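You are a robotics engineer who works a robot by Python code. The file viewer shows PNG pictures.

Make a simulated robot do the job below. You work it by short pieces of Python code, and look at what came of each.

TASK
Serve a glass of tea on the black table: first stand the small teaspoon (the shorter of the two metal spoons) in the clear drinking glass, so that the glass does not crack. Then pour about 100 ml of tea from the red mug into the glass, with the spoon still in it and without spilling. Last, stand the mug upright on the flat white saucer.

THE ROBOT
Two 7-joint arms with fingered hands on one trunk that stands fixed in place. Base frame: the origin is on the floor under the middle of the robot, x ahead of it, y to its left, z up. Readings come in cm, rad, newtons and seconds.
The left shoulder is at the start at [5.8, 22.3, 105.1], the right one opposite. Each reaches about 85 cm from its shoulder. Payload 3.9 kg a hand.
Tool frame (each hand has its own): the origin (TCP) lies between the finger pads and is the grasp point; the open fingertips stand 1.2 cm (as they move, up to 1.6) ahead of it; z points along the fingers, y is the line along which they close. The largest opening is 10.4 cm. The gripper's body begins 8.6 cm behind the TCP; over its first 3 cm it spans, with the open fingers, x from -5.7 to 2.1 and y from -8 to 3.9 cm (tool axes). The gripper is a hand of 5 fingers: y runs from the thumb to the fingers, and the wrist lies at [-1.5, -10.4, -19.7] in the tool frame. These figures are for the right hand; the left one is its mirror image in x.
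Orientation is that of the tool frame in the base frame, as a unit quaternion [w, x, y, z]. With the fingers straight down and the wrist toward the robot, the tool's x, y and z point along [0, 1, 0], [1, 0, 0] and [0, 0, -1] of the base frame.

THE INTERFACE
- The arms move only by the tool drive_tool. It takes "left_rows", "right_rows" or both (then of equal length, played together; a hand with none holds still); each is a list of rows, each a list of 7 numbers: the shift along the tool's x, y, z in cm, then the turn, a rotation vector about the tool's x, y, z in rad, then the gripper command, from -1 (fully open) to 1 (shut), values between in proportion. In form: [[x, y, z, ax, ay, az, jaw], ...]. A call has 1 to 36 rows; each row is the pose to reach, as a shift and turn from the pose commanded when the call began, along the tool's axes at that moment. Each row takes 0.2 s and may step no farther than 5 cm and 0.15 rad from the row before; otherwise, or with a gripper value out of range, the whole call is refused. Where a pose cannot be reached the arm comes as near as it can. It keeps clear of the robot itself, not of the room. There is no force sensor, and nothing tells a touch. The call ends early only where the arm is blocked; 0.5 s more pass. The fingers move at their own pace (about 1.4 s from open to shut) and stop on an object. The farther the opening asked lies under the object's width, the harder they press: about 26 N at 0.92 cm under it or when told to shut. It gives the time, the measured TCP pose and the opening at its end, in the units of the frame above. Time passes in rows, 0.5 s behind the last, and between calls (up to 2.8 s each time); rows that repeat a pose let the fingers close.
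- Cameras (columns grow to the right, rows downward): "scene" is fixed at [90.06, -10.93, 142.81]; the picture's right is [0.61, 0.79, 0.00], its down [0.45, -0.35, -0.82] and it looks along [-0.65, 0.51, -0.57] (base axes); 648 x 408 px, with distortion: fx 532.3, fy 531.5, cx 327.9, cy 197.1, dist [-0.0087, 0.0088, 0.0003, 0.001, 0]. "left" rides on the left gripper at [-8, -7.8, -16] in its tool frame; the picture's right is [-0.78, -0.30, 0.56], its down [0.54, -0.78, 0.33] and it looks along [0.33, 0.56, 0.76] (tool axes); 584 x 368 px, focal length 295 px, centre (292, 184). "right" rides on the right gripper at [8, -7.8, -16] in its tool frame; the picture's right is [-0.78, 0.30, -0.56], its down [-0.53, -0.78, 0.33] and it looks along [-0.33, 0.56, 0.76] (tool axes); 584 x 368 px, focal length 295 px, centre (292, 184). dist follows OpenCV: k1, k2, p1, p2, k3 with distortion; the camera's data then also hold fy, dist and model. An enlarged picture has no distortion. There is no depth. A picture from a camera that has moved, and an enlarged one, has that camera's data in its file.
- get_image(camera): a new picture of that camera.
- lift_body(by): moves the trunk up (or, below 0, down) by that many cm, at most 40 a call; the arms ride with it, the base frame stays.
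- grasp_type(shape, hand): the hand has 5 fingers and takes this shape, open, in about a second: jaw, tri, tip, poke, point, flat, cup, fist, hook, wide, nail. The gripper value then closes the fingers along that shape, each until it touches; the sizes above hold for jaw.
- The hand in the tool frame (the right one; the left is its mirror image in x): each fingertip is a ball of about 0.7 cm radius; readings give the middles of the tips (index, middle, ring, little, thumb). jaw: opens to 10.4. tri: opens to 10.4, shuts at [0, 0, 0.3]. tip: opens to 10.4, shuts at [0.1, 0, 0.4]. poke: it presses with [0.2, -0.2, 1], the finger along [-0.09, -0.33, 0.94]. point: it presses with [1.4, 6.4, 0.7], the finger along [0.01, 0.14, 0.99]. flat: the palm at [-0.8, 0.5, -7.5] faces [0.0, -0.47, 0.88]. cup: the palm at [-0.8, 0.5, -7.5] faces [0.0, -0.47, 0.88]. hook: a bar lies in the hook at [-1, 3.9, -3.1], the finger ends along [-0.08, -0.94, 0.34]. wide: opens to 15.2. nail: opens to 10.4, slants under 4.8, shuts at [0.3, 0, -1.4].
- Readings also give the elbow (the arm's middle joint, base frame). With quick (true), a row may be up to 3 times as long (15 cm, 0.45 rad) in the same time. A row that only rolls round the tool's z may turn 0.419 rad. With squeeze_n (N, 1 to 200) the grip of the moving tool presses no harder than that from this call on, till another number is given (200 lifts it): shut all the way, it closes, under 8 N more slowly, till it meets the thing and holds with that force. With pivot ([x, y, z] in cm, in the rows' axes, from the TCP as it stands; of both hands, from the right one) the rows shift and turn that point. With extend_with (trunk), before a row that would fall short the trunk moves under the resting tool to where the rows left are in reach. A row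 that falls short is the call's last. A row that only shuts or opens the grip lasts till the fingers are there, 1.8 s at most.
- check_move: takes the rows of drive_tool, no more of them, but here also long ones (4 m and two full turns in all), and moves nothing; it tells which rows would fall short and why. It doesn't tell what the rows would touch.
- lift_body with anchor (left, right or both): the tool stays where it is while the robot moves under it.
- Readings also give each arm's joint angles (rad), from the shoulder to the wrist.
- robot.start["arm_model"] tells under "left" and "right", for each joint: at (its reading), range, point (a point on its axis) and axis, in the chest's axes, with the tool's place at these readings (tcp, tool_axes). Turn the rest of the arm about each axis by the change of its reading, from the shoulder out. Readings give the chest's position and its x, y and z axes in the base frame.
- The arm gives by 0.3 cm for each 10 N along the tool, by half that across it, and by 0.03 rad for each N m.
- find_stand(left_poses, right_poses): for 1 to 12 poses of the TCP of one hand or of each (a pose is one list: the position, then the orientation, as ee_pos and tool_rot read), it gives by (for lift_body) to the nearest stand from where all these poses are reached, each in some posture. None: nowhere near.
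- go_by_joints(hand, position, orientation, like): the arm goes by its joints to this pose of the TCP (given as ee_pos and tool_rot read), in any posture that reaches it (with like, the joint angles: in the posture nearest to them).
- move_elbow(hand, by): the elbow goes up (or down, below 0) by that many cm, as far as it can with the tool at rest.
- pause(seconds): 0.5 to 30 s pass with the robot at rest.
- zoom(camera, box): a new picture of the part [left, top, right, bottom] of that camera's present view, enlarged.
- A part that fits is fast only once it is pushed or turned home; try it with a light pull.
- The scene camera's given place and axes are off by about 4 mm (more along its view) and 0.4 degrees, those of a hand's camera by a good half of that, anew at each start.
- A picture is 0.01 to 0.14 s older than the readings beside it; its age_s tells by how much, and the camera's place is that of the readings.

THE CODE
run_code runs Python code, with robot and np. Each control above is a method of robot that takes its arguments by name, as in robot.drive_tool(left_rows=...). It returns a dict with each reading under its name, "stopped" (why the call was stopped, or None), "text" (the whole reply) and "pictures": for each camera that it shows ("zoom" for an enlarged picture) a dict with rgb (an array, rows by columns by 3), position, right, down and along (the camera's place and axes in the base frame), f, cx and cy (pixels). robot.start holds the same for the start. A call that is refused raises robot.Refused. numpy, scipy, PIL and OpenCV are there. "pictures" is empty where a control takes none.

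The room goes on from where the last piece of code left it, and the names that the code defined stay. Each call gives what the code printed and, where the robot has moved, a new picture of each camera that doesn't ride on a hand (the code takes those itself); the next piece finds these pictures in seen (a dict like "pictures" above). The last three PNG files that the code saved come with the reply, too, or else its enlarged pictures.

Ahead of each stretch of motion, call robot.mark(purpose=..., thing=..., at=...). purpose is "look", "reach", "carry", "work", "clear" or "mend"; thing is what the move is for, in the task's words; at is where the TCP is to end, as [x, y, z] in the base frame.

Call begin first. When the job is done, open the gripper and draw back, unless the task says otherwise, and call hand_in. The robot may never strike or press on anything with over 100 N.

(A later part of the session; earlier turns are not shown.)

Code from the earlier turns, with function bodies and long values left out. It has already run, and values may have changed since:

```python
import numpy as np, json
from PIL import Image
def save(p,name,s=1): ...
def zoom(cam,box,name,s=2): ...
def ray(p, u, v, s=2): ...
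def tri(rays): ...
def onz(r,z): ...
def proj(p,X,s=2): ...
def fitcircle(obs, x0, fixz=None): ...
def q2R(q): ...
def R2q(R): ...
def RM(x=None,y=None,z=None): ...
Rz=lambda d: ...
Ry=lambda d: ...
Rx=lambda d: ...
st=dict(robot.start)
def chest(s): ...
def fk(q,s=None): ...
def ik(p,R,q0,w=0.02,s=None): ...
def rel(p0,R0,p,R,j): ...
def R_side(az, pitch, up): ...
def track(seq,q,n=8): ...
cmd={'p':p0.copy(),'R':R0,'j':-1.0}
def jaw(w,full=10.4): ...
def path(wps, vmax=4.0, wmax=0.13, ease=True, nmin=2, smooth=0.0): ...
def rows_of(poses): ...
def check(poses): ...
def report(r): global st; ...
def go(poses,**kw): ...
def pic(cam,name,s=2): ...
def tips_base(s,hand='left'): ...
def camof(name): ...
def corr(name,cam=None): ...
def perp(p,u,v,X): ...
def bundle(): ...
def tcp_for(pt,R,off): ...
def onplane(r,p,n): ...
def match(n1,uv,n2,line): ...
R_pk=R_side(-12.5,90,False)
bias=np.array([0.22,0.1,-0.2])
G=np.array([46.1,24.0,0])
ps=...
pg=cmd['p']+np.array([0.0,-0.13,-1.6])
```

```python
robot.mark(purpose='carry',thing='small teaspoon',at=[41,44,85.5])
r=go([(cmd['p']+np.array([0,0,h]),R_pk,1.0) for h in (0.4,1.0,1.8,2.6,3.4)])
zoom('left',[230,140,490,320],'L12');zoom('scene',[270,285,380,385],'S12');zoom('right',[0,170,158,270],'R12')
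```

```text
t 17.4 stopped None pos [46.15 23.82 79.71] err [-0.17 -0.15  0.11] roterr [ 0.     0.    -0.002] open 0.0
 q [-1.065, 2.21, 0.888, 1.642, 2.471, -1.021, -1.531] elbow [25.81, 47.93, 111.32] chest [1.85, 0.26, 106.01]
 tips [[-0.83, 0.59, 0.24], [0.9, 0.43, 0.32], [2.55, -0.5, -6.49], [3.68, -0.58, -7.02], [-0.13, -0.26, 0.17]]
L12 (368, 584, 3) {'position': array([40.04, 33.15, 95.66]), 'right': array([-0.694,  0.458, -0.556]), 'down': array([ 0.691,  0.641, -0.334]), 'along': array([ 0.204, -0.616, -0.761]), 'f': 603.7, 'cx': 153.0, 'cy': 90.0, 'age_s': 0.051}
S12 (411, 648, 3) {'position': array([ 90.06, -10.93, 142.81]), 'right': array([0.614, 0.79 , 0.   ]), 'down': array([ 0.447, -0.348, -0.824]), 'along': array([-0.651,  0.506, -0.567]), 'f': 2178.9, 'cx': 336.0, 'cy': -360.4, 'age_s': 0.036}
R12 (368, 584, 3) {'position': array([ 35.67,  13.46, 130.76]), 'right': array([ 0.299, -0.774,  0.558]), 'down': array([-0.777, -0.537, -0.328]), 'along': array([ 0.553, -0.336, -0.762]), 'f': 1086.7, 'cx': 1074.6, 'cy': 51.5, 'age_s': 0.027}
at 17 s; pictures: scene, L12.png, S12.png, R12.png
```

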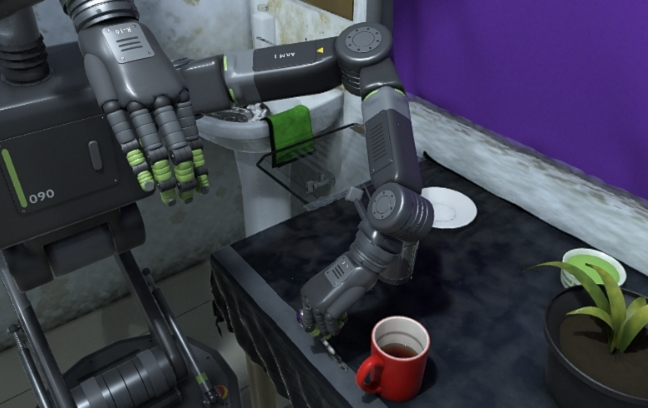

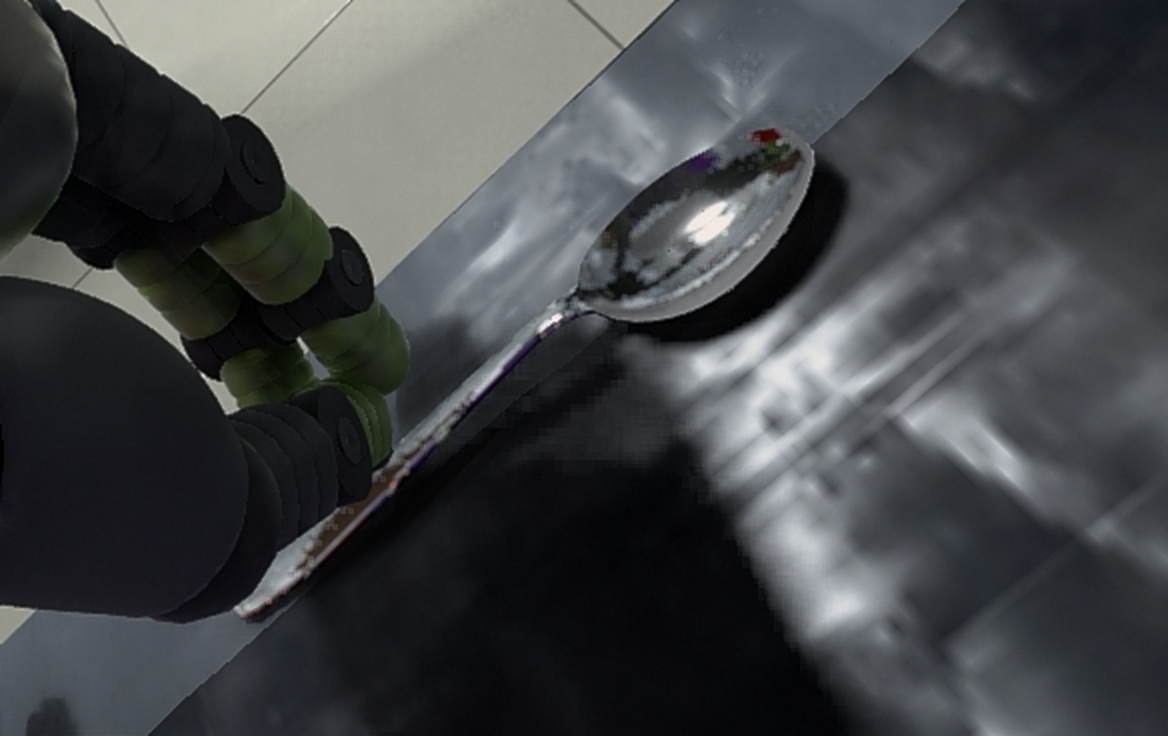

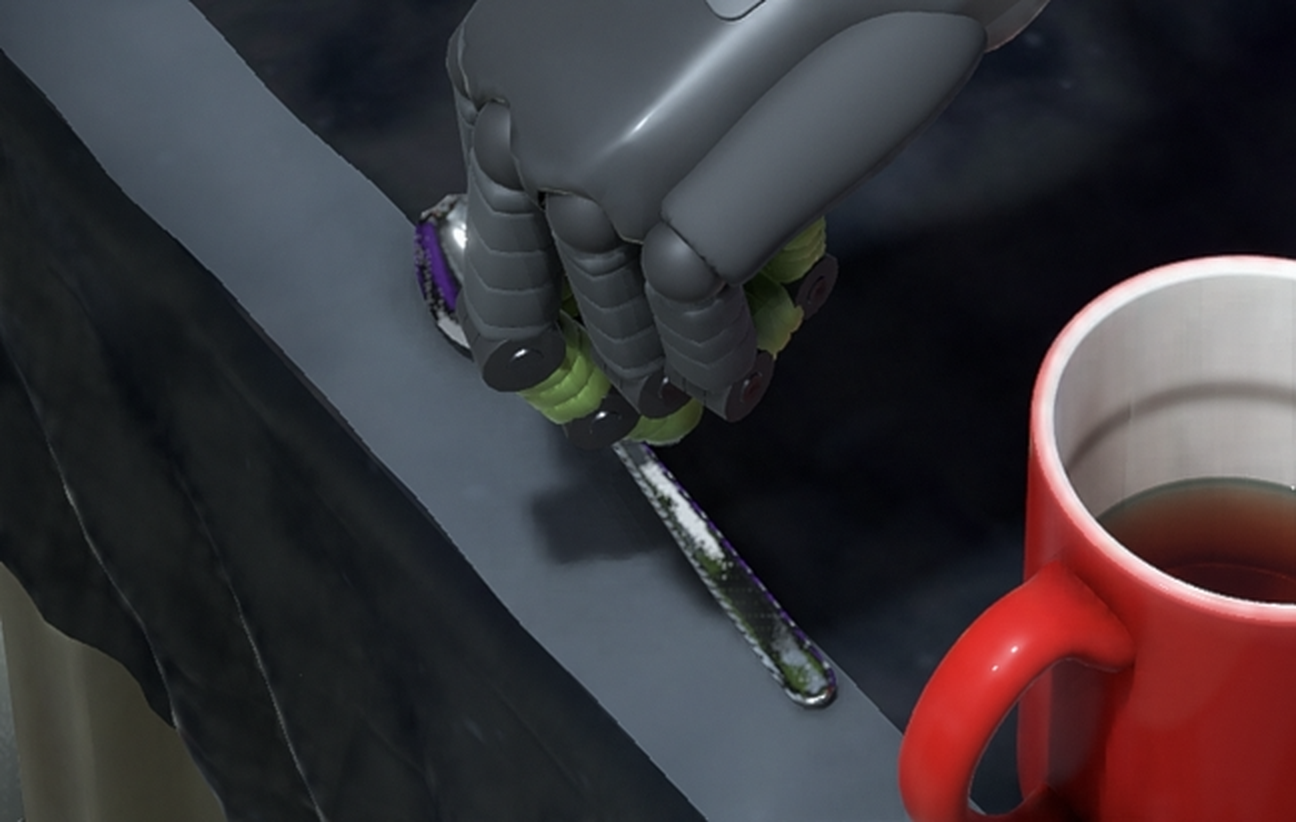

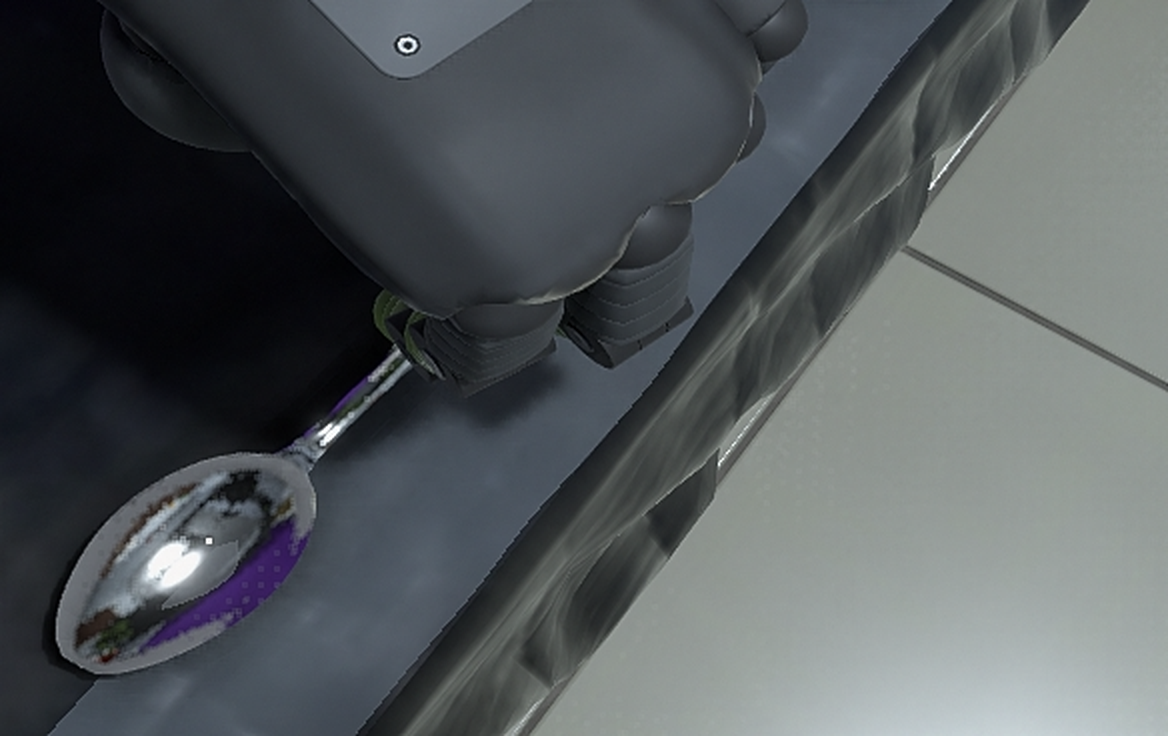

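```python
from PIL import ImageDraw
st12=dict(st)
def overlay(name,pts,rad,out,crop=None,s=2,k=1):
    p=corr(name);im=Image.fromarray(np.asarray(p['rgb']).astype(np.uint8));im=im.resize((im.width*s*k,im.height*s*k),Image.LANCZOS)
    im=im.point(lambda v:int(255*(v/255)**0.6))
    d=ImageDraw.Draw(im)
    for X,r_ in zip(pts,rad):
        u,v=proj(p,X,s*k)[0];rr=r_*p['f']*s*k/((X-p['position'])@p['along'])
        d.ellipse([u-rr,v-rr,u+rr,v+rr],outline=(255,0,255))
    if crop: im=im.crop([c*k for c in crop])
    im.save(out)
T11=np.array([[45.23,23.36,76.36],[46.84,23.08,76.35],[46.43,24.86,76.21]])
T10=np.array([[44.91,22.48,76.19],[46.68,21.97,76.12],[46.54,25.63,76.36]])
H=np.array([[44.02,24.44,76.55],[45.38,24.09,76.35],[46.57,23.77,76.15]])
overlay('L11',list(T11)+list(H),[.745]*3+[.05]*3,'o11.png',(180,220,560,560),k=3)
overlay('L10',list(T10)+list(H),[.745]*3+[.05]*3,'o10.png',(180,220,560,560),k=3)
nk,_=tri([ray(corr('L12'),575,302),ray(corr('R12'),297,456)]);print('neck',nk,_)
tp,_=tri([ray(corr('L12'),803,138),ray(corr('R12'),76,664)]);print('tip',tp,_)
en,_=tri([ray(corr('L12'),238,614),ray(corr('S12'),822,703)]);print('end',en,_)
sl=np.array([(628,445),(680,515),(740,595),(790,660),(820,698)],float)
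for uv in [(440,430),(400,470),(370,503),(320,552),(280,588)]:
    X,e_=match('L12',uv,'S12',sl);print(uv,X,e_,'s',np.linalg.norm((X-en)[:2]).round(2))
rl=np.array([(297,456),(340,418),(400,360)],float)
for uv in [(540,330),(500,370),(470,400)]:
    X,e_=match('L12',uv,'R12',rl);print(uv,X,e_,'s',np.linalg.norm((X-en)[:2]).round(2))
```

```text
neck [42.42 23.89 76.63] [0.02 0.02]
tip [37.84 24.37 76.43] [0.02 0.02]
end [51.59 23.33 75.55] [0.13 0.13]
(440, 430) [45.92 23.69 76.09] 0.0 s 5.68
(400, 470) [47.07 23.64 75.88] 0.0 s 4.53
(370, 503) [48.02 23.61 75.65] 0.0 s 3.58
(320, 552) [49.54 23.54 75.39] 0.0 s 2.06
(280, 588) [50.75 23.47 75.25] 0.0 s 0.85
(540, 330) [43.24 23.79 76.55] 0.0 s 8.36
(500, 370) [44.29 23.74 76.34] 0.0 s 7.31
(470, 400) [44.95 23.73 76.26] 0.13 s 6.65
at 17 s; pictures: o11.png, o10.png
```

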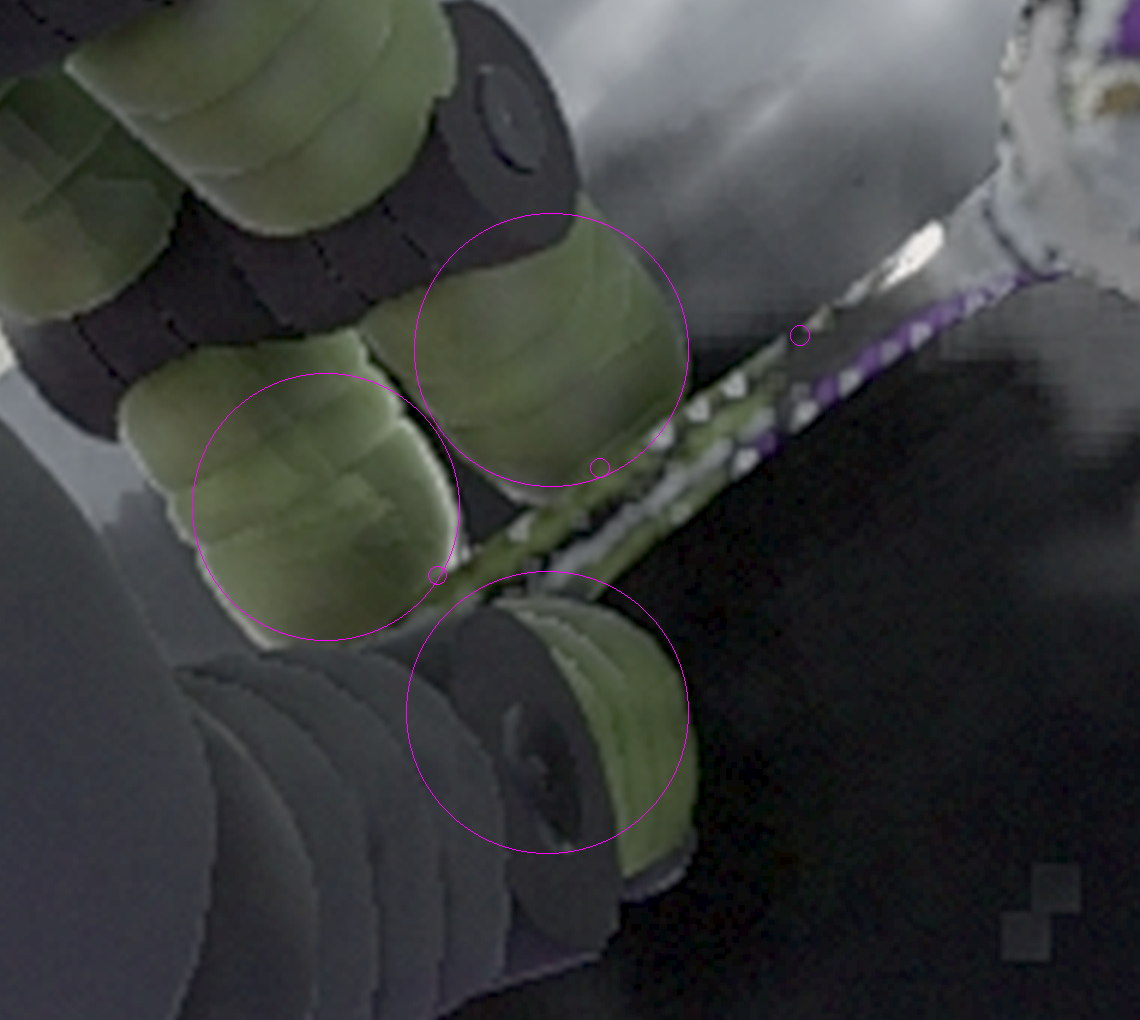

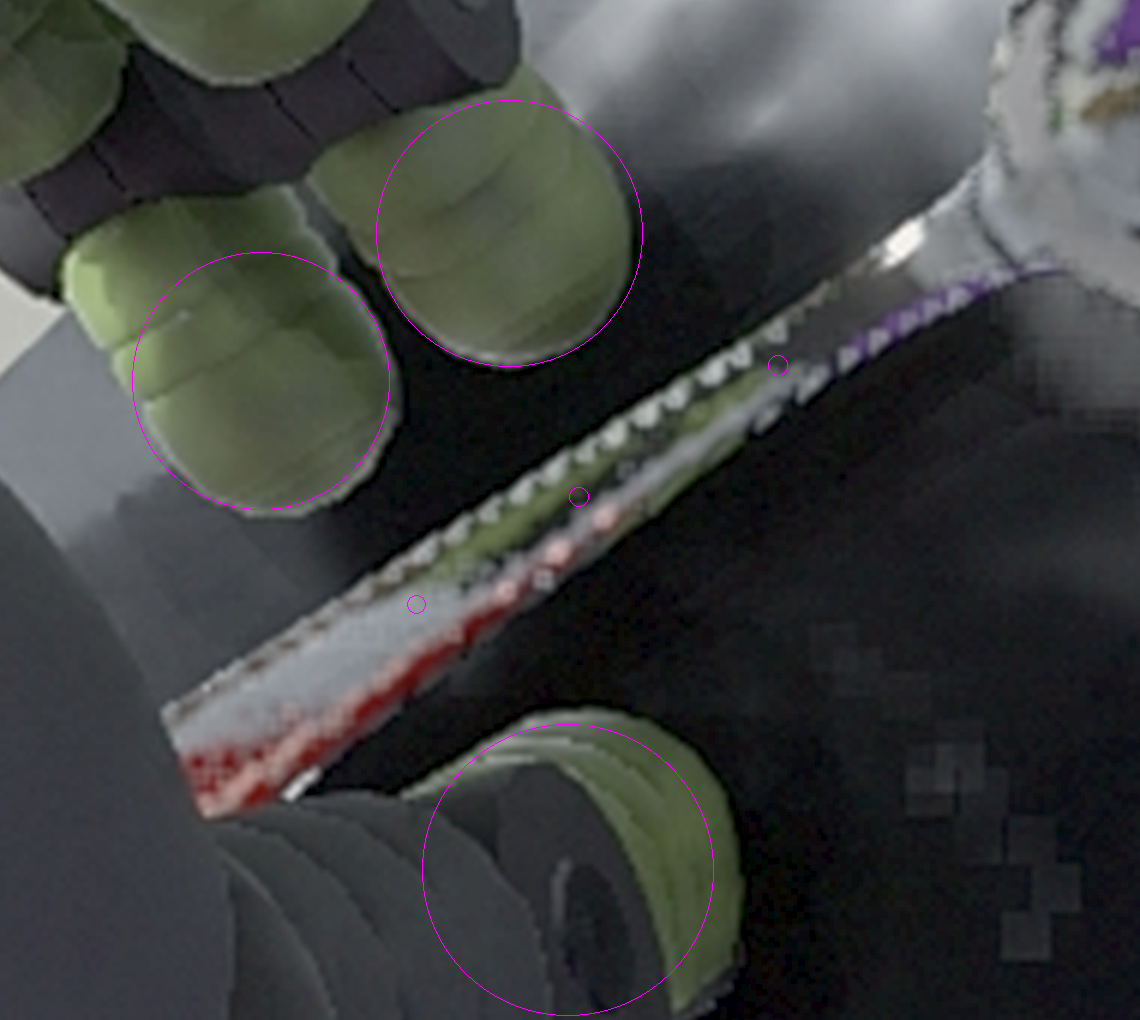

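```python
R_pk=R_side(-3.5,90,False)
tipm=np.array([-0.25,0,-1.45])
G=np.array([45.2,23.72,0])
for z in (76.0,75.5,74.5):
    check([(tcp_for(G+[0,0,z],R_pk,tipm)+bias,R_pk,0.6)])
```

```text
every row is in reach
left fingertips at the last pose, as now bent (base frame): [[44.7, 23.2, 74.2], [46.4, 23.3, 74.2], [48.0, 24.1, 81.0], [49.2, 24.1, 81.5], [45.4, 24.0, 74.3]]
every row is in reach
left fingertips at the last pose, as now bent (base frame): [[44.7, 23.2, 73.7], [46.4, 23.3, 73.7], [48.0, 24.1, 80.5], [49.2, 24.1, 81.0], [45.4, 24.0, 73.8]]
every row is in reach
left fingertips at the last pose, as now bent (base frame): [[44.7, 23.2, 72.7], [46.4, 23.3, 72.7], [48.0, 24.1, 79.5], [49.2, 24.1, 80.0], [45.4, 24.0, 72.8]]
at 17 s; pictures: scene
```

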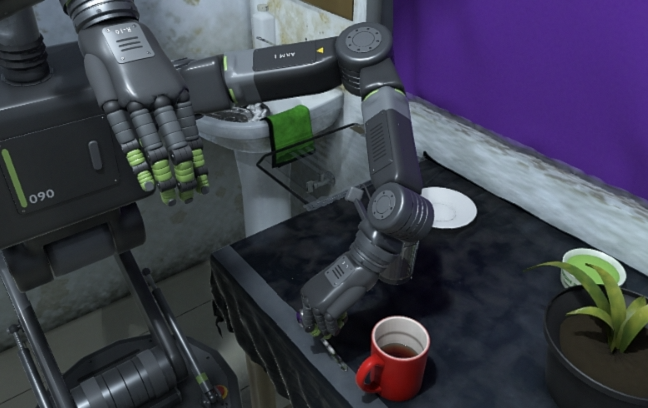

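```python
robot.mark(purpose='mend',thing='small teaspoon',at=tcp_for(G+[0,0,76.0],R_pk,tipm).tolist())
r=robot.grasp_type(shape='nail',hand='left');cmd['j']=-1
bias=np.array([0.17,0.1,-0.2])
pa=tcp_for(G+[0,0,79.8],R_pk,tipm)+bias;pb=tcp_for(G+[0,0,77.4],R_pk,tipm)+bias
ps=path([(pa,R_pk,jaw(1.7))],vmax=0.45,wmax=0.04,nmin=6)
ps=[(p,R,jaw(1.7)) for p,R,j in ps]+[(pa+(pb-pa)*t,R_pk,jaw(1.7)) for t in (0.3,0.7,1)]
r=go(ps)
print(tips_base(st)[[0,4]].round(2))
zoom('left',[230,140,490,320],'L13')
print(proj(corr('L13'),tips_base(st)[[0,4]]).round(0),proj(corr('L13'),np.array([[45.92,23.69,76.15],[44.29,23.74,76.4]])).round(0))
```

```text
t 20.8 stopped None pos [45.44 23.7  76.06] err [-0.18 -0.1   0.31] roterr [0.    0.004 0.001] open 1.67
 q [-1.11, 2.175, 0.841, 1.705, 2.431, -0.836, -1.429] elbow [24.77, 48.36, 110.17] chest [1.85, 0.27, 106.01]
 tips [[-0.37, 1.51, -1.41], [0.94, -0.39, -4.77], [2.51, -0.67, -5.57], [3.58, -0.8, -6.17], [-0.31, -1.55, -1.48]]
[[44.99 22.21 77.47]
 [45.23 25.27 77.54]]
L13 (368, 584, 3) {'position': array([38.06, 31.99, 91.97]), 'right': array([-0.758,  0.342, -0.555]), 'down': array([ 0.581,  0.742, -0.336]), 'along': array([ 0.297, -0.576, -0.761]), 'f': 603.7, 'cx': 153.0, 'cy': 90.0, 'age_s': 0.04}
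[[270. 288.]
 [324. 465.]] [[304. 415.]
 [376. 359.]]
at 21 s; pictures: scene, L13.png
```

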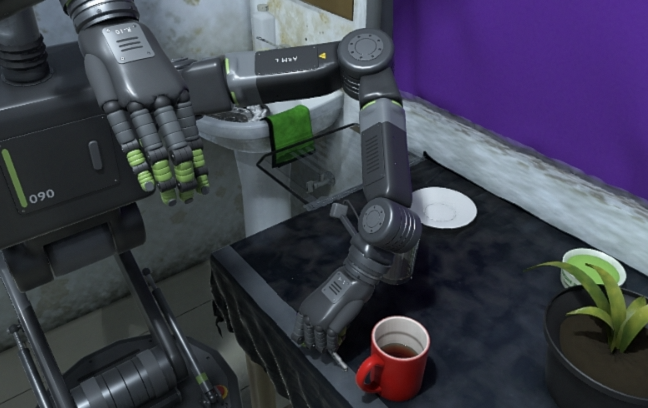

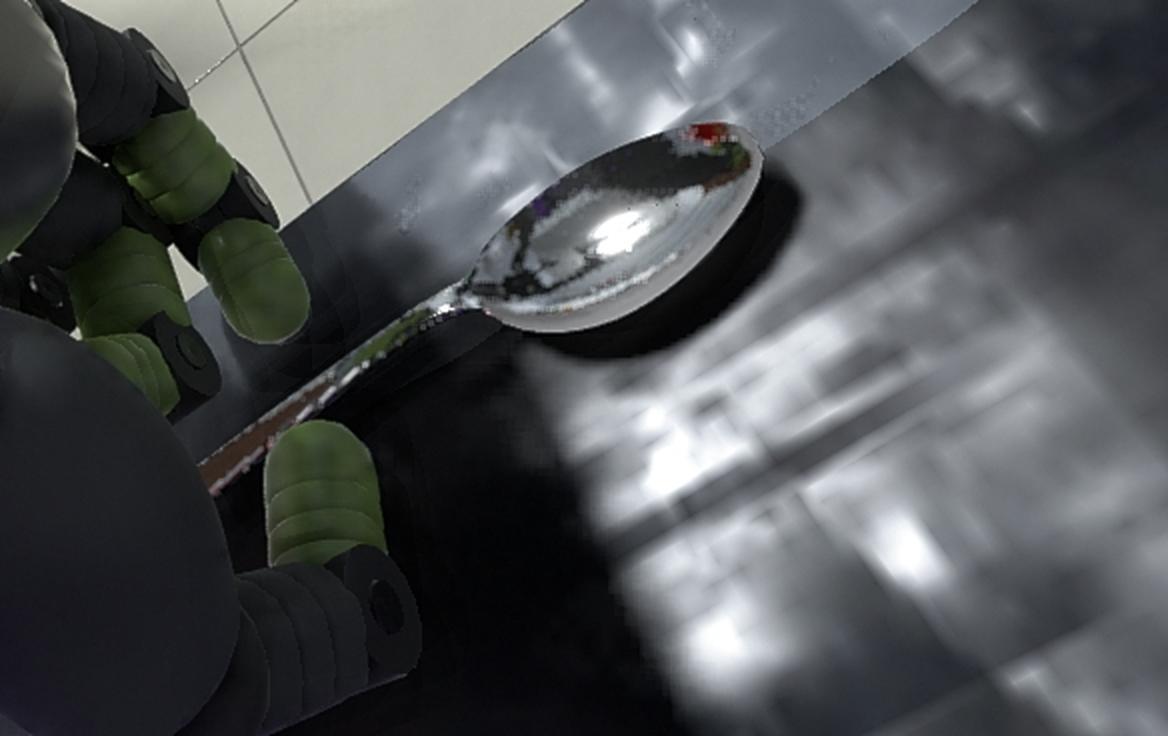

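```python
pg=cmd['p']+np.array([0.0,-0.08,-1.5])
r=go([(cmd['p']+(pg-cmd['p'])*t,R_pk,jaw(1.7)) for t in (0.45,0.8,1)])
print(tips_base(st)[[0,4]].round(2))
zoom('left',[240,185,370,267],'L14')
r=go([(cmd['p'],R_pk,1.0)],squeeze_n=5);print(r['text'])
print(tips_base(st)[[0,4]].round(2))
zoom('left',[240,185,370,267],'L15');zoom('left',[230,120,490,300],'L16')
```

```text
t 21.8 stopped None pos [45.4  23.63 74.64] err [-0.22 -0.09  0.39] roterr [ 0.     0.002 -0.001] open 1.74
 q [-1.148, 2.185, 0.845, 1.691, 2.433, -0.813, -1.45] elbow [25.32, 48.22, 109.43] chest [1.85, 0.24, 106.17]
 tips [[-0.37, 1.51, -1.41], [0.9, -0.43, -4.75], [2.47, -0.72, -5.54], [3.58, -0.8, -6.17], [-0.34, -1.73, -1.53]]
[[44.94 22.15 76.05]
 [45.17 25.38 76.17]]
L14 (368, 584, 3) {'position': array([37.98, 31.87, 90.67]), 'right': array([-0.757,  0.344, -0.555]), 'down': array([ 0.582,  0.742, -0.334]), 'along': array([ 0.297, -0.576, -0.762]), 'f': 1325.2, 'cx': 233.7, 'cy': -4.5, 'age_s': 0.038}
t 22.6 stopped None pos [45.65 23.49 74.59] err [ 0.03 -0.23  0.34] roterr [-0.002  0.002 -0.001] open 0.8
 q [-1.148, 2.187, 0.846, 1.689, 2.436, -0.813, -1.452] elbow [25.46, 48.22, 109.38] chest [1.88, 0.21, 106.16]
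 tips [[-0.45, 0.96, -1.44], [0.9, -0.43, -4.75], [2.47, -0.72, -5.54], [3.58, -0.8, -6.17], [-0.29, -1.06, -1.49]]
time_s: 22.6
left_ee_pos: [45.65, 23.49, 74.59]
left_tool_rot: [0.001, 1.0, -0.031, -0.001]
left_opening: 0.8
left_shape: nail
left_fingertips: [[-0.45, 0.96, -1.44], [0.9, -0.43, -4.75], [2.47, -0.72, -5.54], [3.58, -0.8, -6.17], [-0.29, -1.06, -1.49]]
left_joint angles: [-1.148, 2.187, 0.846, 1.689, 2.436, -0.813, -1.452]
left_elbow: [25.46, 48.22, 109.38]
right_ee_pos: [43.3, 5.42, 114.64]
right_tool_rot: [-0.001, 0.708, 0.706, -0.001]
right_opening: 10.37
right_shape: jaw
right_fingertips: [[0.53, 5.78, 0.29], [-1.05, 5.94, 0.44], [-2.84, 5.94, -0.01], [-4.34, 5.71, -1.84], [0.04, -5.9, 0.24]]
right_joint angles: [2.356, 0.141, -1.326, 1.564, -1.593, 1.812, -1.724]
right_elbow: [31.95, -24.81, 124.93]
left joints allow a turn about the tool's z of: [1.047, -0.873]
trunk travel left (down, up): [-17.5, 21.6]
chest position: [1.88, 0.21, 106.16]
chest axes: [[0.9867, -0.0004, -0.1626], [0.0002, 1.0, -0.0014], [0.1626, 0.0013, 0.9867]]
[[45.14 22.56 76.03]
 [45.43 24.57 76.08]]
L15 (368, 584, 3) {'position': array([38.08, 31.85, 90.63]), 'right': array([-0.757,  0.342, -0.557]), 'down': array([ 0.581,  0.742, -0.334]), 'along': array([ 0.299, -0.576, -0.76 ]), 'f': 1325.2, 'cx': 233.7, 'cy': -4.5, 'age_s': 0.024}
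L16 (368, 584, 3) {'position': array([38.08, 31.85, 90.63]), 'right': array([-0.757,  0.342, -0.557]), 'down': array([ 0.581,  0.742, -0.334]), 'along': array([ 0.299, -0.576, -0.76 ]), 'f': 603.7, 'cx': 153.0, 'cy': 130.8, 'age_s': 0.024}
at 23 s; pictures: scene, L14.png, L15.png, L16.png
```

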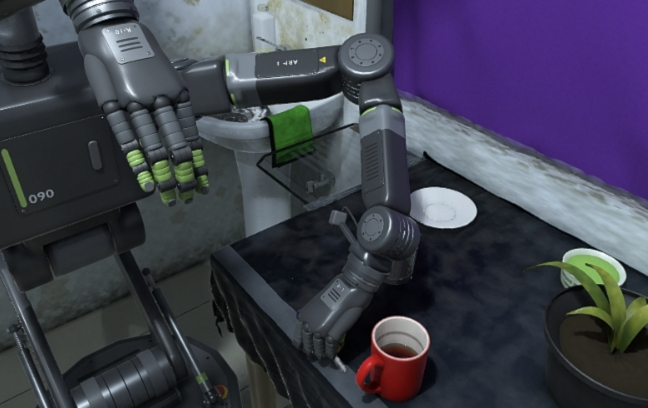

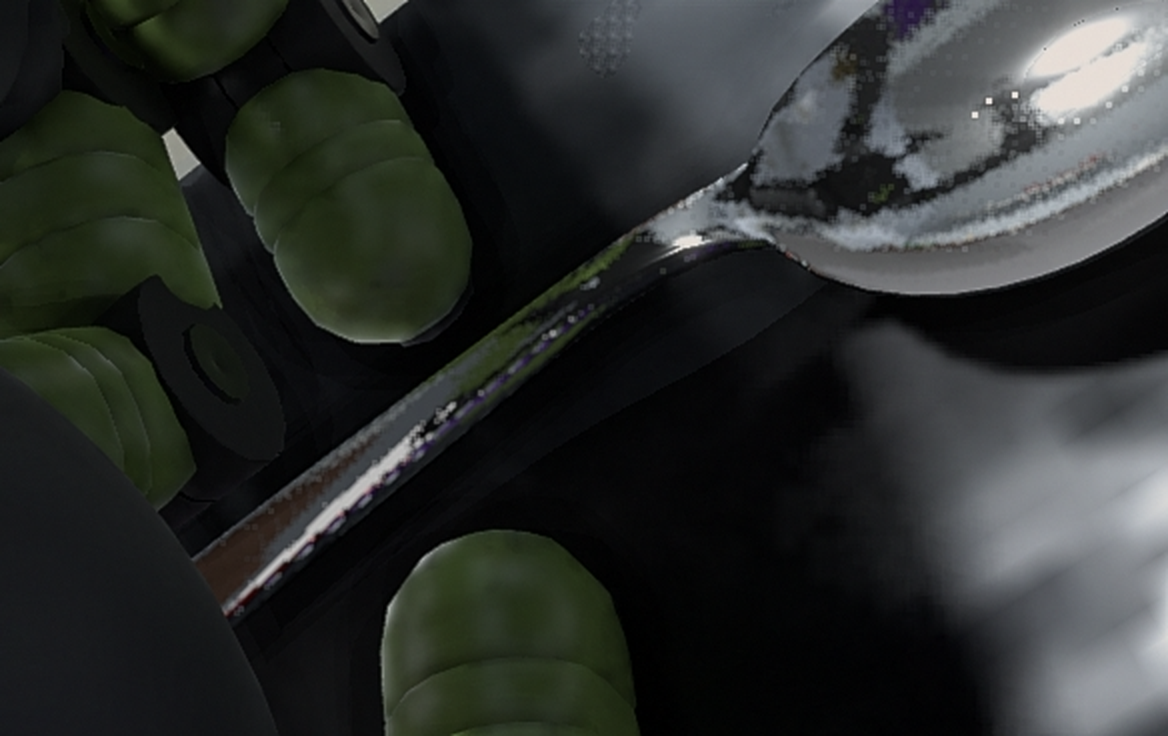

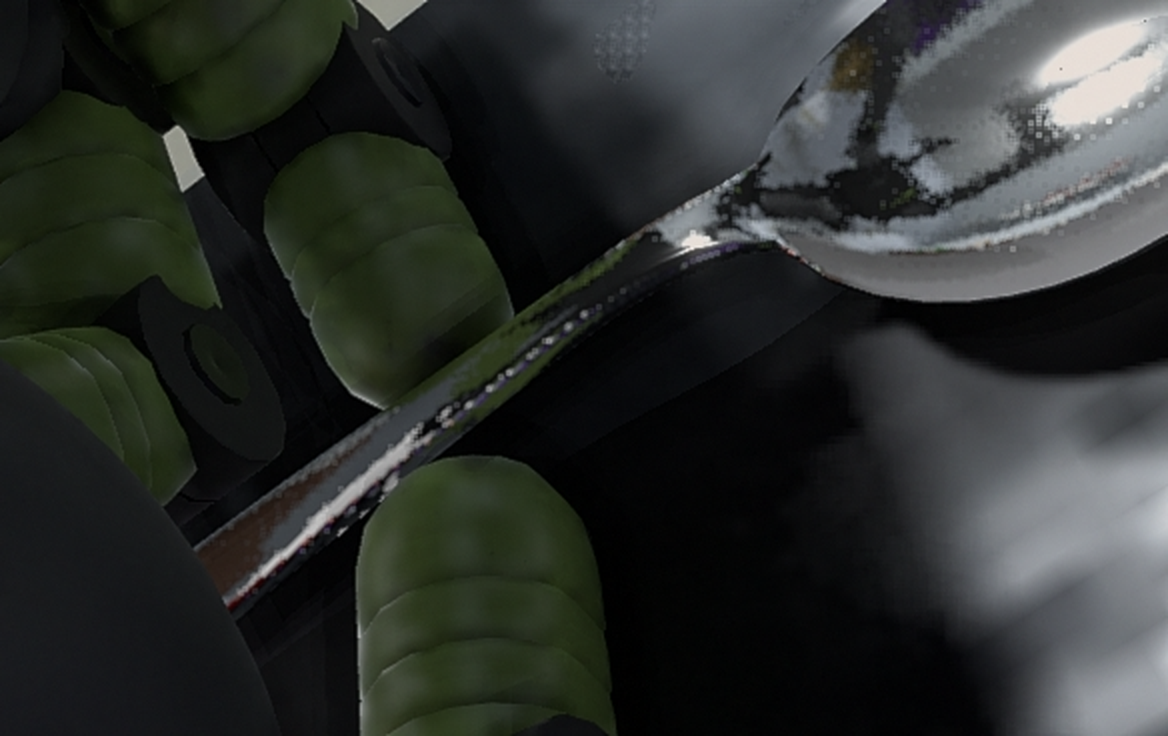

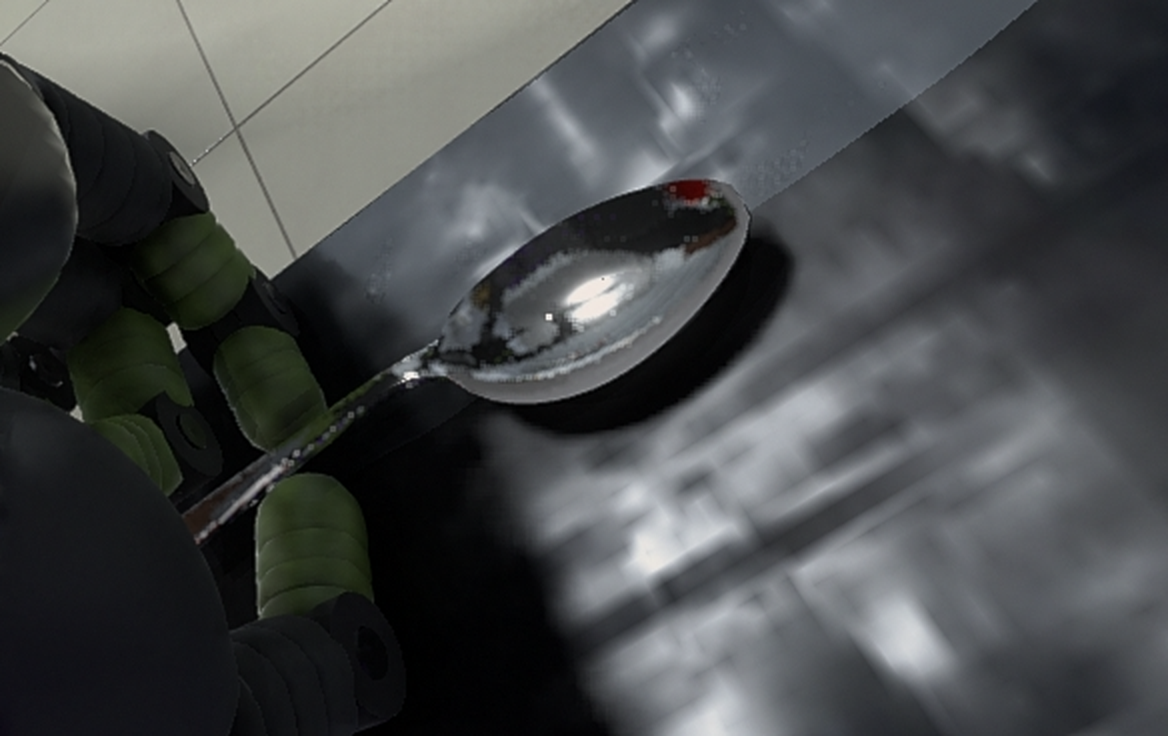

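```python
robot.mark(purpose='carry',thing='small teaspoon',at=[41,44,85.5])
r=go([(cmd['p']+np.array([0,0,h]),R_pk,1.0) for h in (0.3,0.7,1.2)])
zoom('left',[230,120,490,300],'L17');zoom('left',[240,185,370,267],'L18');zoom('scene',[270,285,380,385],'S17')
```

```text
t 23.7 stopped None pos [45.63 23.73 75.65] err [0.01 0.01 0.2 ] roterr [0.    0.002 0.001] open 0.03
 q [-1.121, 2.178, 0.845, 1.702, 2.429, -0.829, -1.433] elbow [25.2, 48.55, 109.91] chest [1.9, 0.25, 106.16]
 tips [[-0.36, 0.5, -1.46], [0.76, -0.38, -5.28], [2.49, -0.76, -5.97], [3.63, -0.82, -6.67], [-0.29, -0.79, -1.56]]
L17 (368, 584, 3) {'position': array([37.96, 31.84, 91.53]), 'right': array([-0.758,  0.344, -0.554]), 'down': array([ 0.581,  0.743, -0.334]), 'along': array([ 0.296, -0.574, -0.763]), 'f': 603.7, 'cx': 153.0, 'cy': 130.8, 'age_s': 0.045}
L18 (368, 584, 3) {'position': array([37.96, 31.84, 91.53]), 'right': array([-0.758,  0.344, -0.554]), 'down': array([ 0.581,  0.743, -0.334]), 'along': array([ 0.296, -0.574, -0.763]), 'f': 1325.2, 'cx': 233.7, 'cy': -4.5, 'age_s': 0.045}
S17 (411, 648, 3) {'position': array([ 90.06, -10.93, 142.81]), 'right': array([0.614, 0.79 , 0.   ]), 'down': array([ 0.447, -0.348, -0.824]), 'along': array([-0.651,  0.506, -0.567]), 'f': 2178.9, 'cx': 336.0, 'cy': -360.4, 'age_s': 0.029}
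at 24 s; pictures: scene, L17.png, L18.png, S17.png
```

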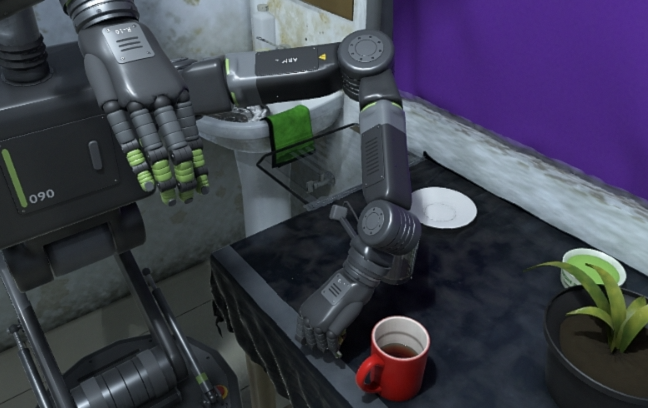

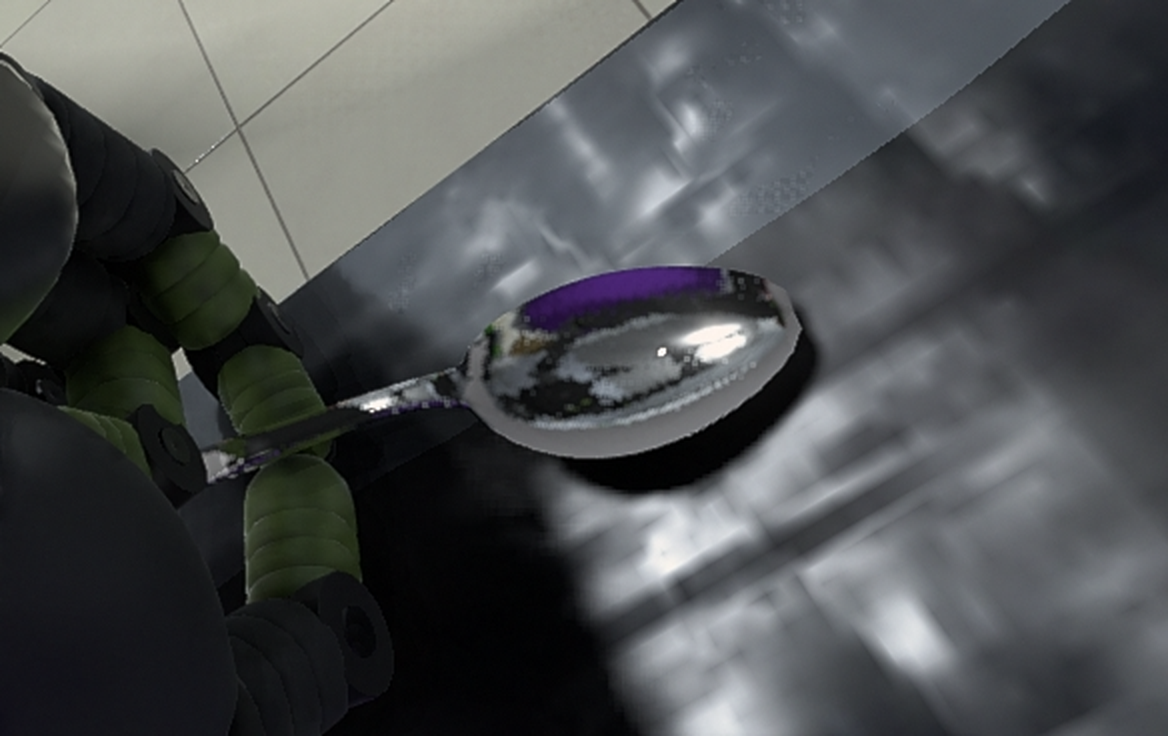

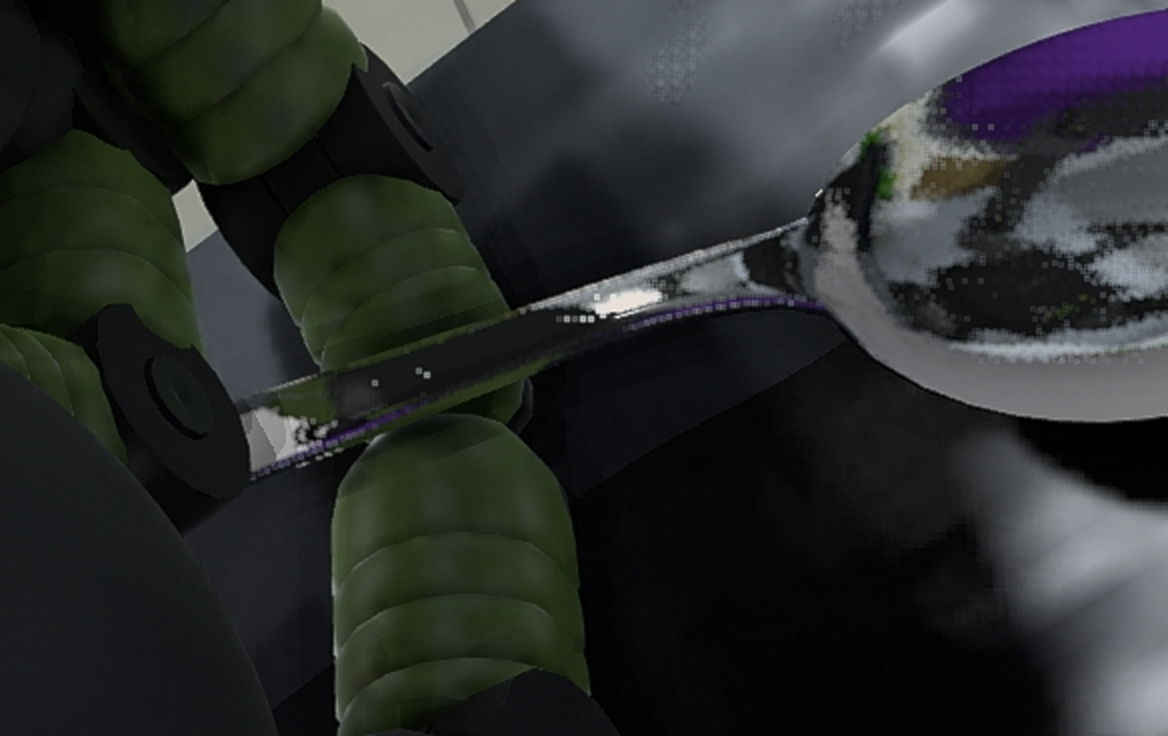

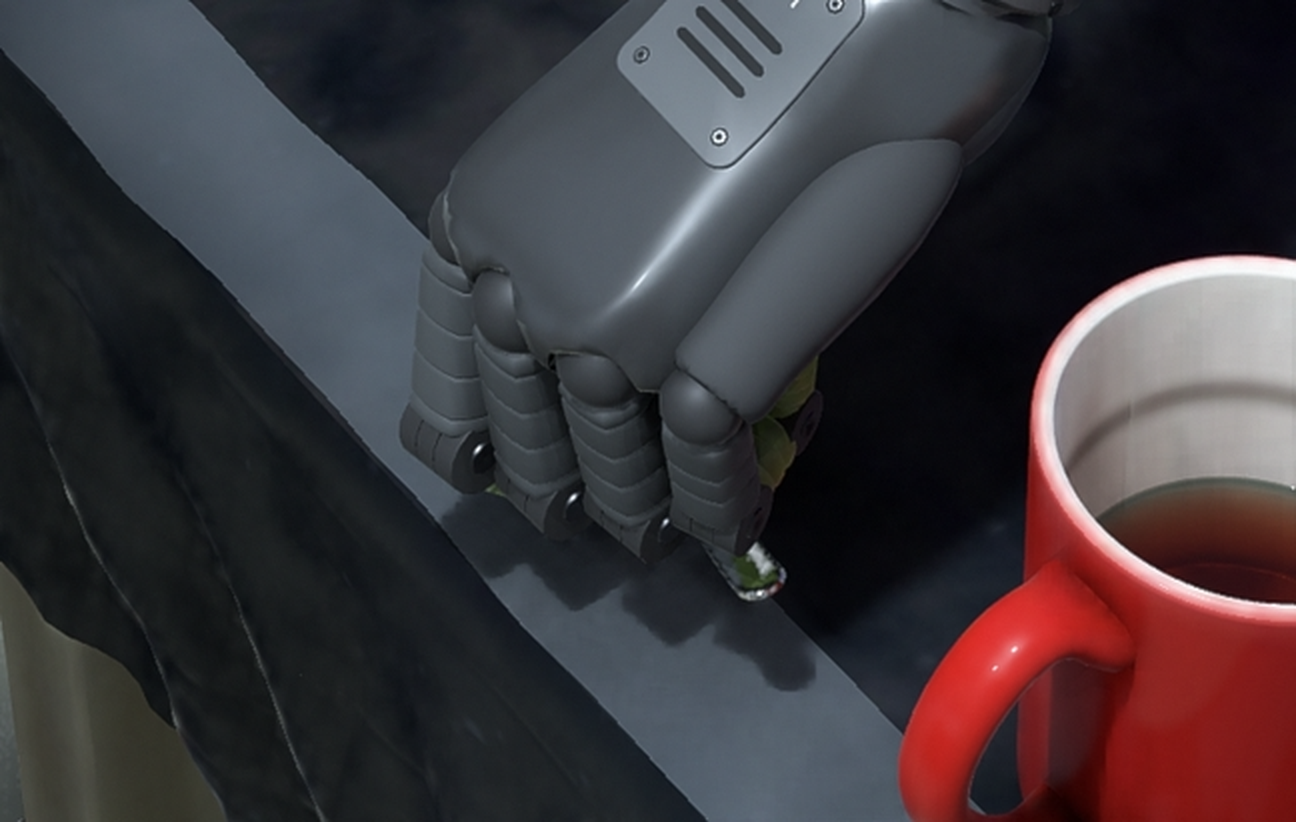

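```python
zoom('right',[0,170,158,270],'R17');zoom('scene',[310,325,360,370],'S18');zoom('left',[205,180,305,270],'L19')
```

```text
R17 (368, 584, 3) {'position': array([ 35.68,  13.45, 130.76]), 'right': array([ 0.299, -0.774,  0.558]), 'down': array([-0.778, -0.536, -0.328]), 'along': array([ 0.553, -0.336, -0.762]), 'f': 1086.7, 'cx': 1074.6, 'cy': 51.5, 'age_s': 0.053}
S18 (411, 648, 3) {'position': array([ 90.06, -10.93, 142.81]), 'right': array([0.614, 0.79 , 0.   ]), 'down': array([ 0.447, -0.348, -0.824]), 'along': array([-0.651,  0.506, -0.567]), 'f': 4842.0, 'cx': 259.7, 'cy': -1165.8, 'age_s': 0.029}
L19 (368, 584, 3) {'position': array([37.96, 31.84, 91.53]), 'right': array([-0.758,  0.344, -0.554]), 'down': array([ 0.581,  0.743, -0.334]), 'along': array([ 0.296, -0.574, -0.763]), 'f': 1207.4, 'cx': 443.3, 'cy': 16.4, 'age_s': 0.045}
at 24 s; pictures: R17.png, S18.png, L19.png
```

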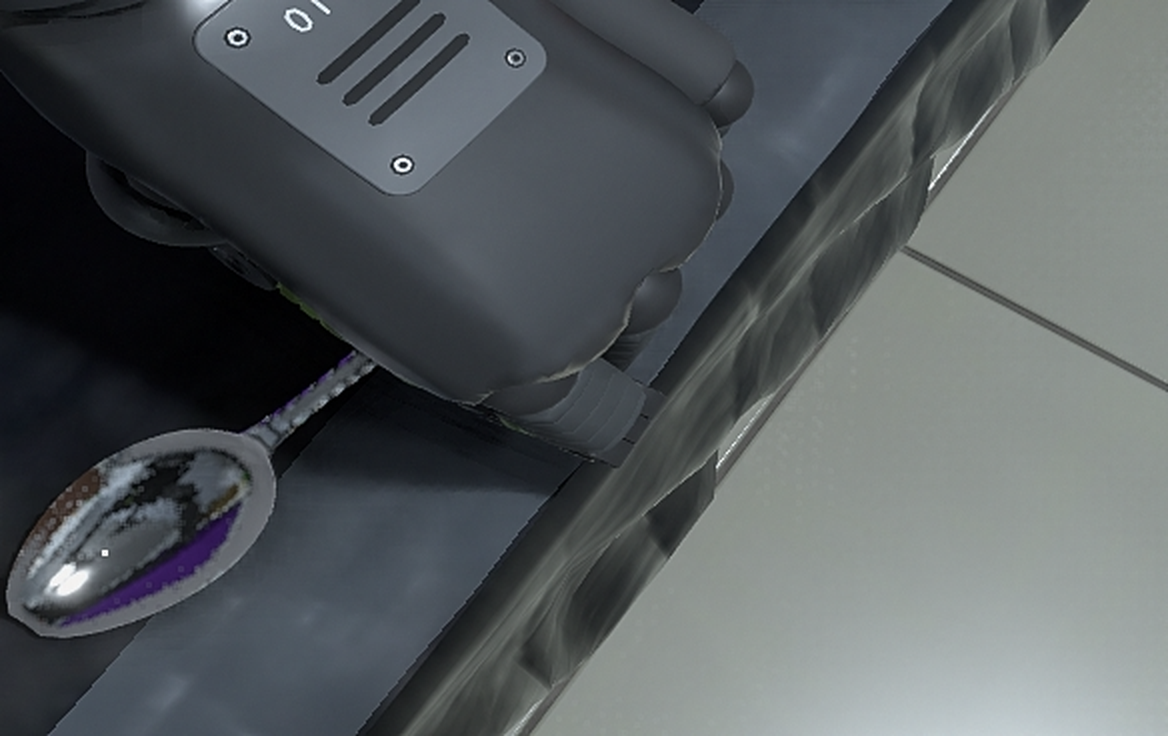

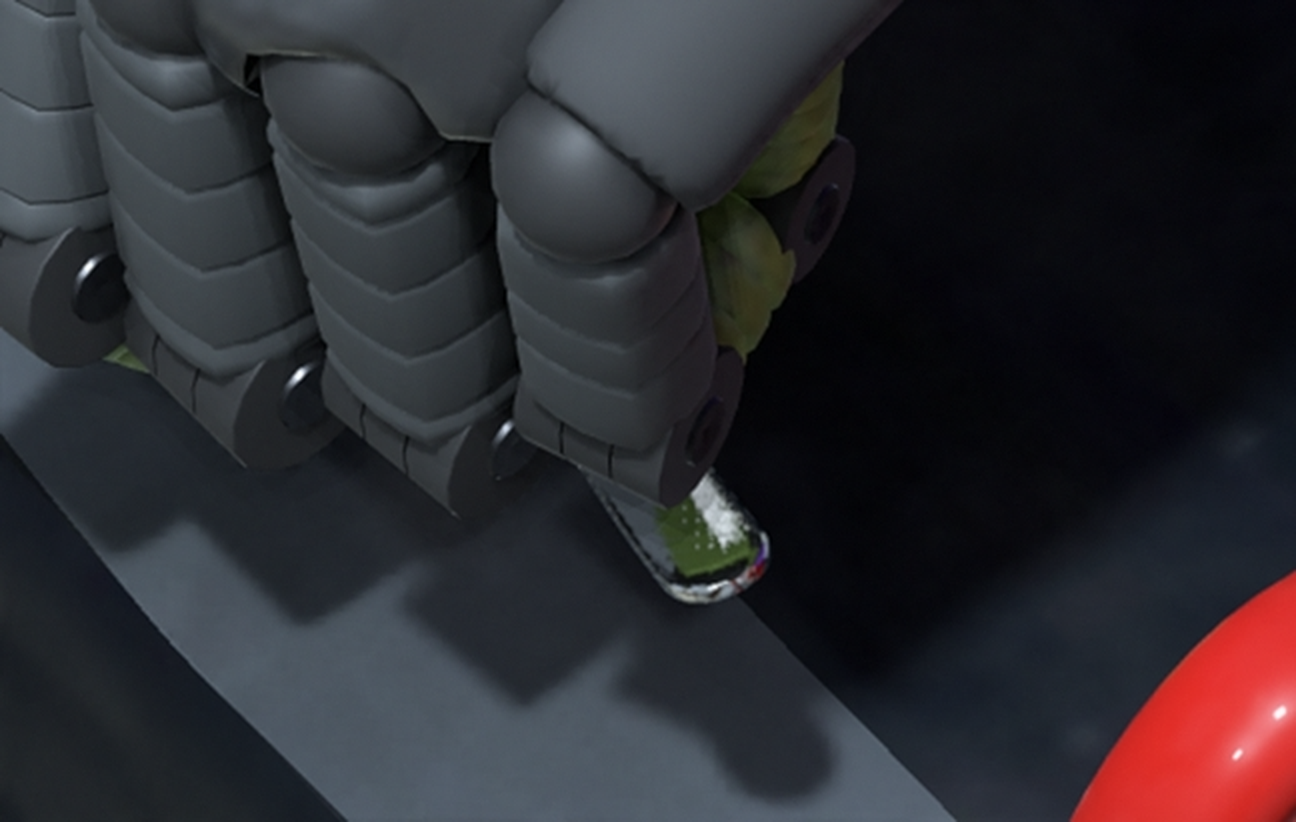

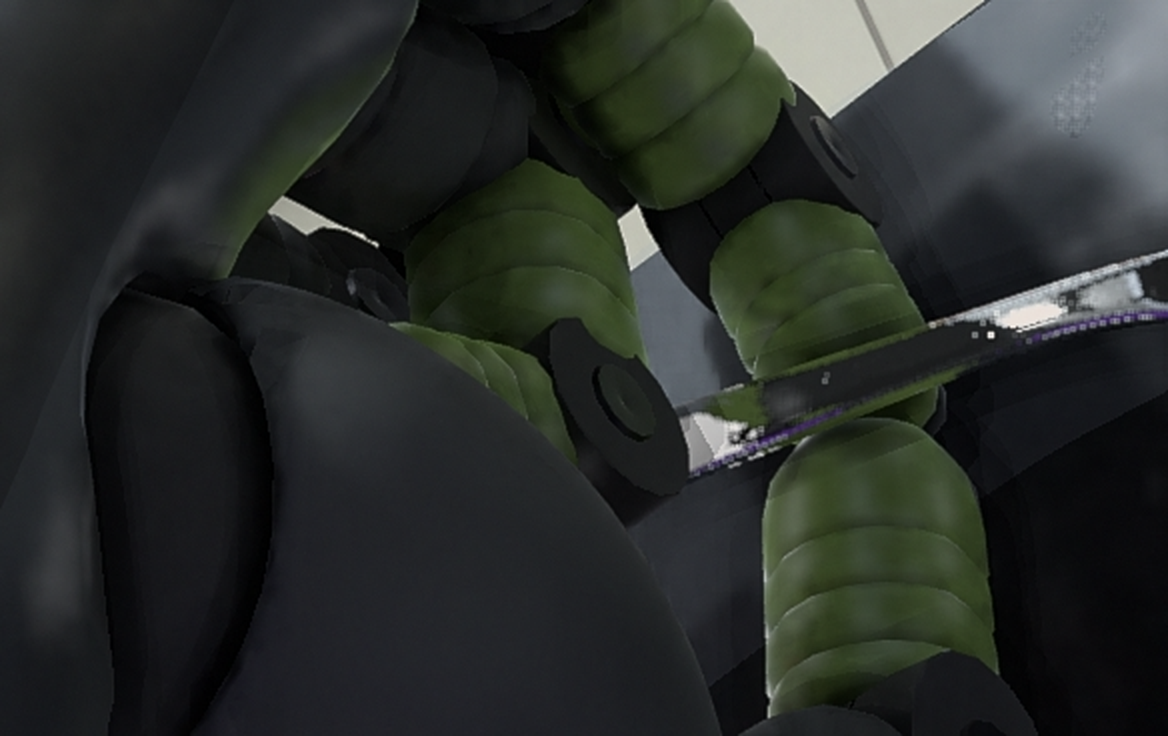

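```python
def totool(X,s=None):
    s=s or st
    return q2R(s['left_tool_rot']).inv().apply(np.array(X)-np.array(s['left_ee_pos']))
nk,_=tri([ray(corr('L17'),462,385),ray(corr('R17'),258,438)]);print('neck',nk,_,totool(nk))
tp,_=tri([ray(corr('L17'),797,305),ray(corr('R17'),22,625)]);print('tip',tp,_,totool(tp))
o,d=ray(corr('S18'),735,590)
ts=np.linspace(70,100,3000);Xs=o+ts[:,None]*d;k=np.linalg.norm(Xs-tp,axis=1)
i=np.where(np.diff(np.sign(k-13.86))!=0)[0]
for j in i: print('end',Xs[j],totool(Xs[j]))
for z in (77.5,78,78.5,79): X=onz((o,d),z);print(z,X,np.linalg.norm(X-tp))
# middle finger DIP axle end
o,d=ray(corr('L19'),625,400);ot=totool(o);dt=q2R(st['left_tool_rot']).inv().apply(d)
for x in (0,0.2): print('DIP',ot+dt*(x-ot[0])/dt[0])
```

```text
neck [42.23 24.43 77.31] [0.1 0.1] [-3.439 -0.495 -1.653]
tip [38.06 25.54 75.99] [0.05 0.05] [-7.666 -1.353 -0.325]
end [51.153 22.181 79.074] [ 5.599  1.216 -3.435]
77.5 [50.187 23.002 77.5  ] 12.481519380184093
78 [50.494 22.741 78.   ] 12.902543604368658
78.5 [50.801 22.48  78.5  ] 13.341193428255538
79 [51.107 22.219 79.   ] 13.79578768756586
DIP [ 0.     0.115 -3.499]
DIP [ 0.2    0.305 -3.196]
at 24 s; pictures: none, as the robot has not moved
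```

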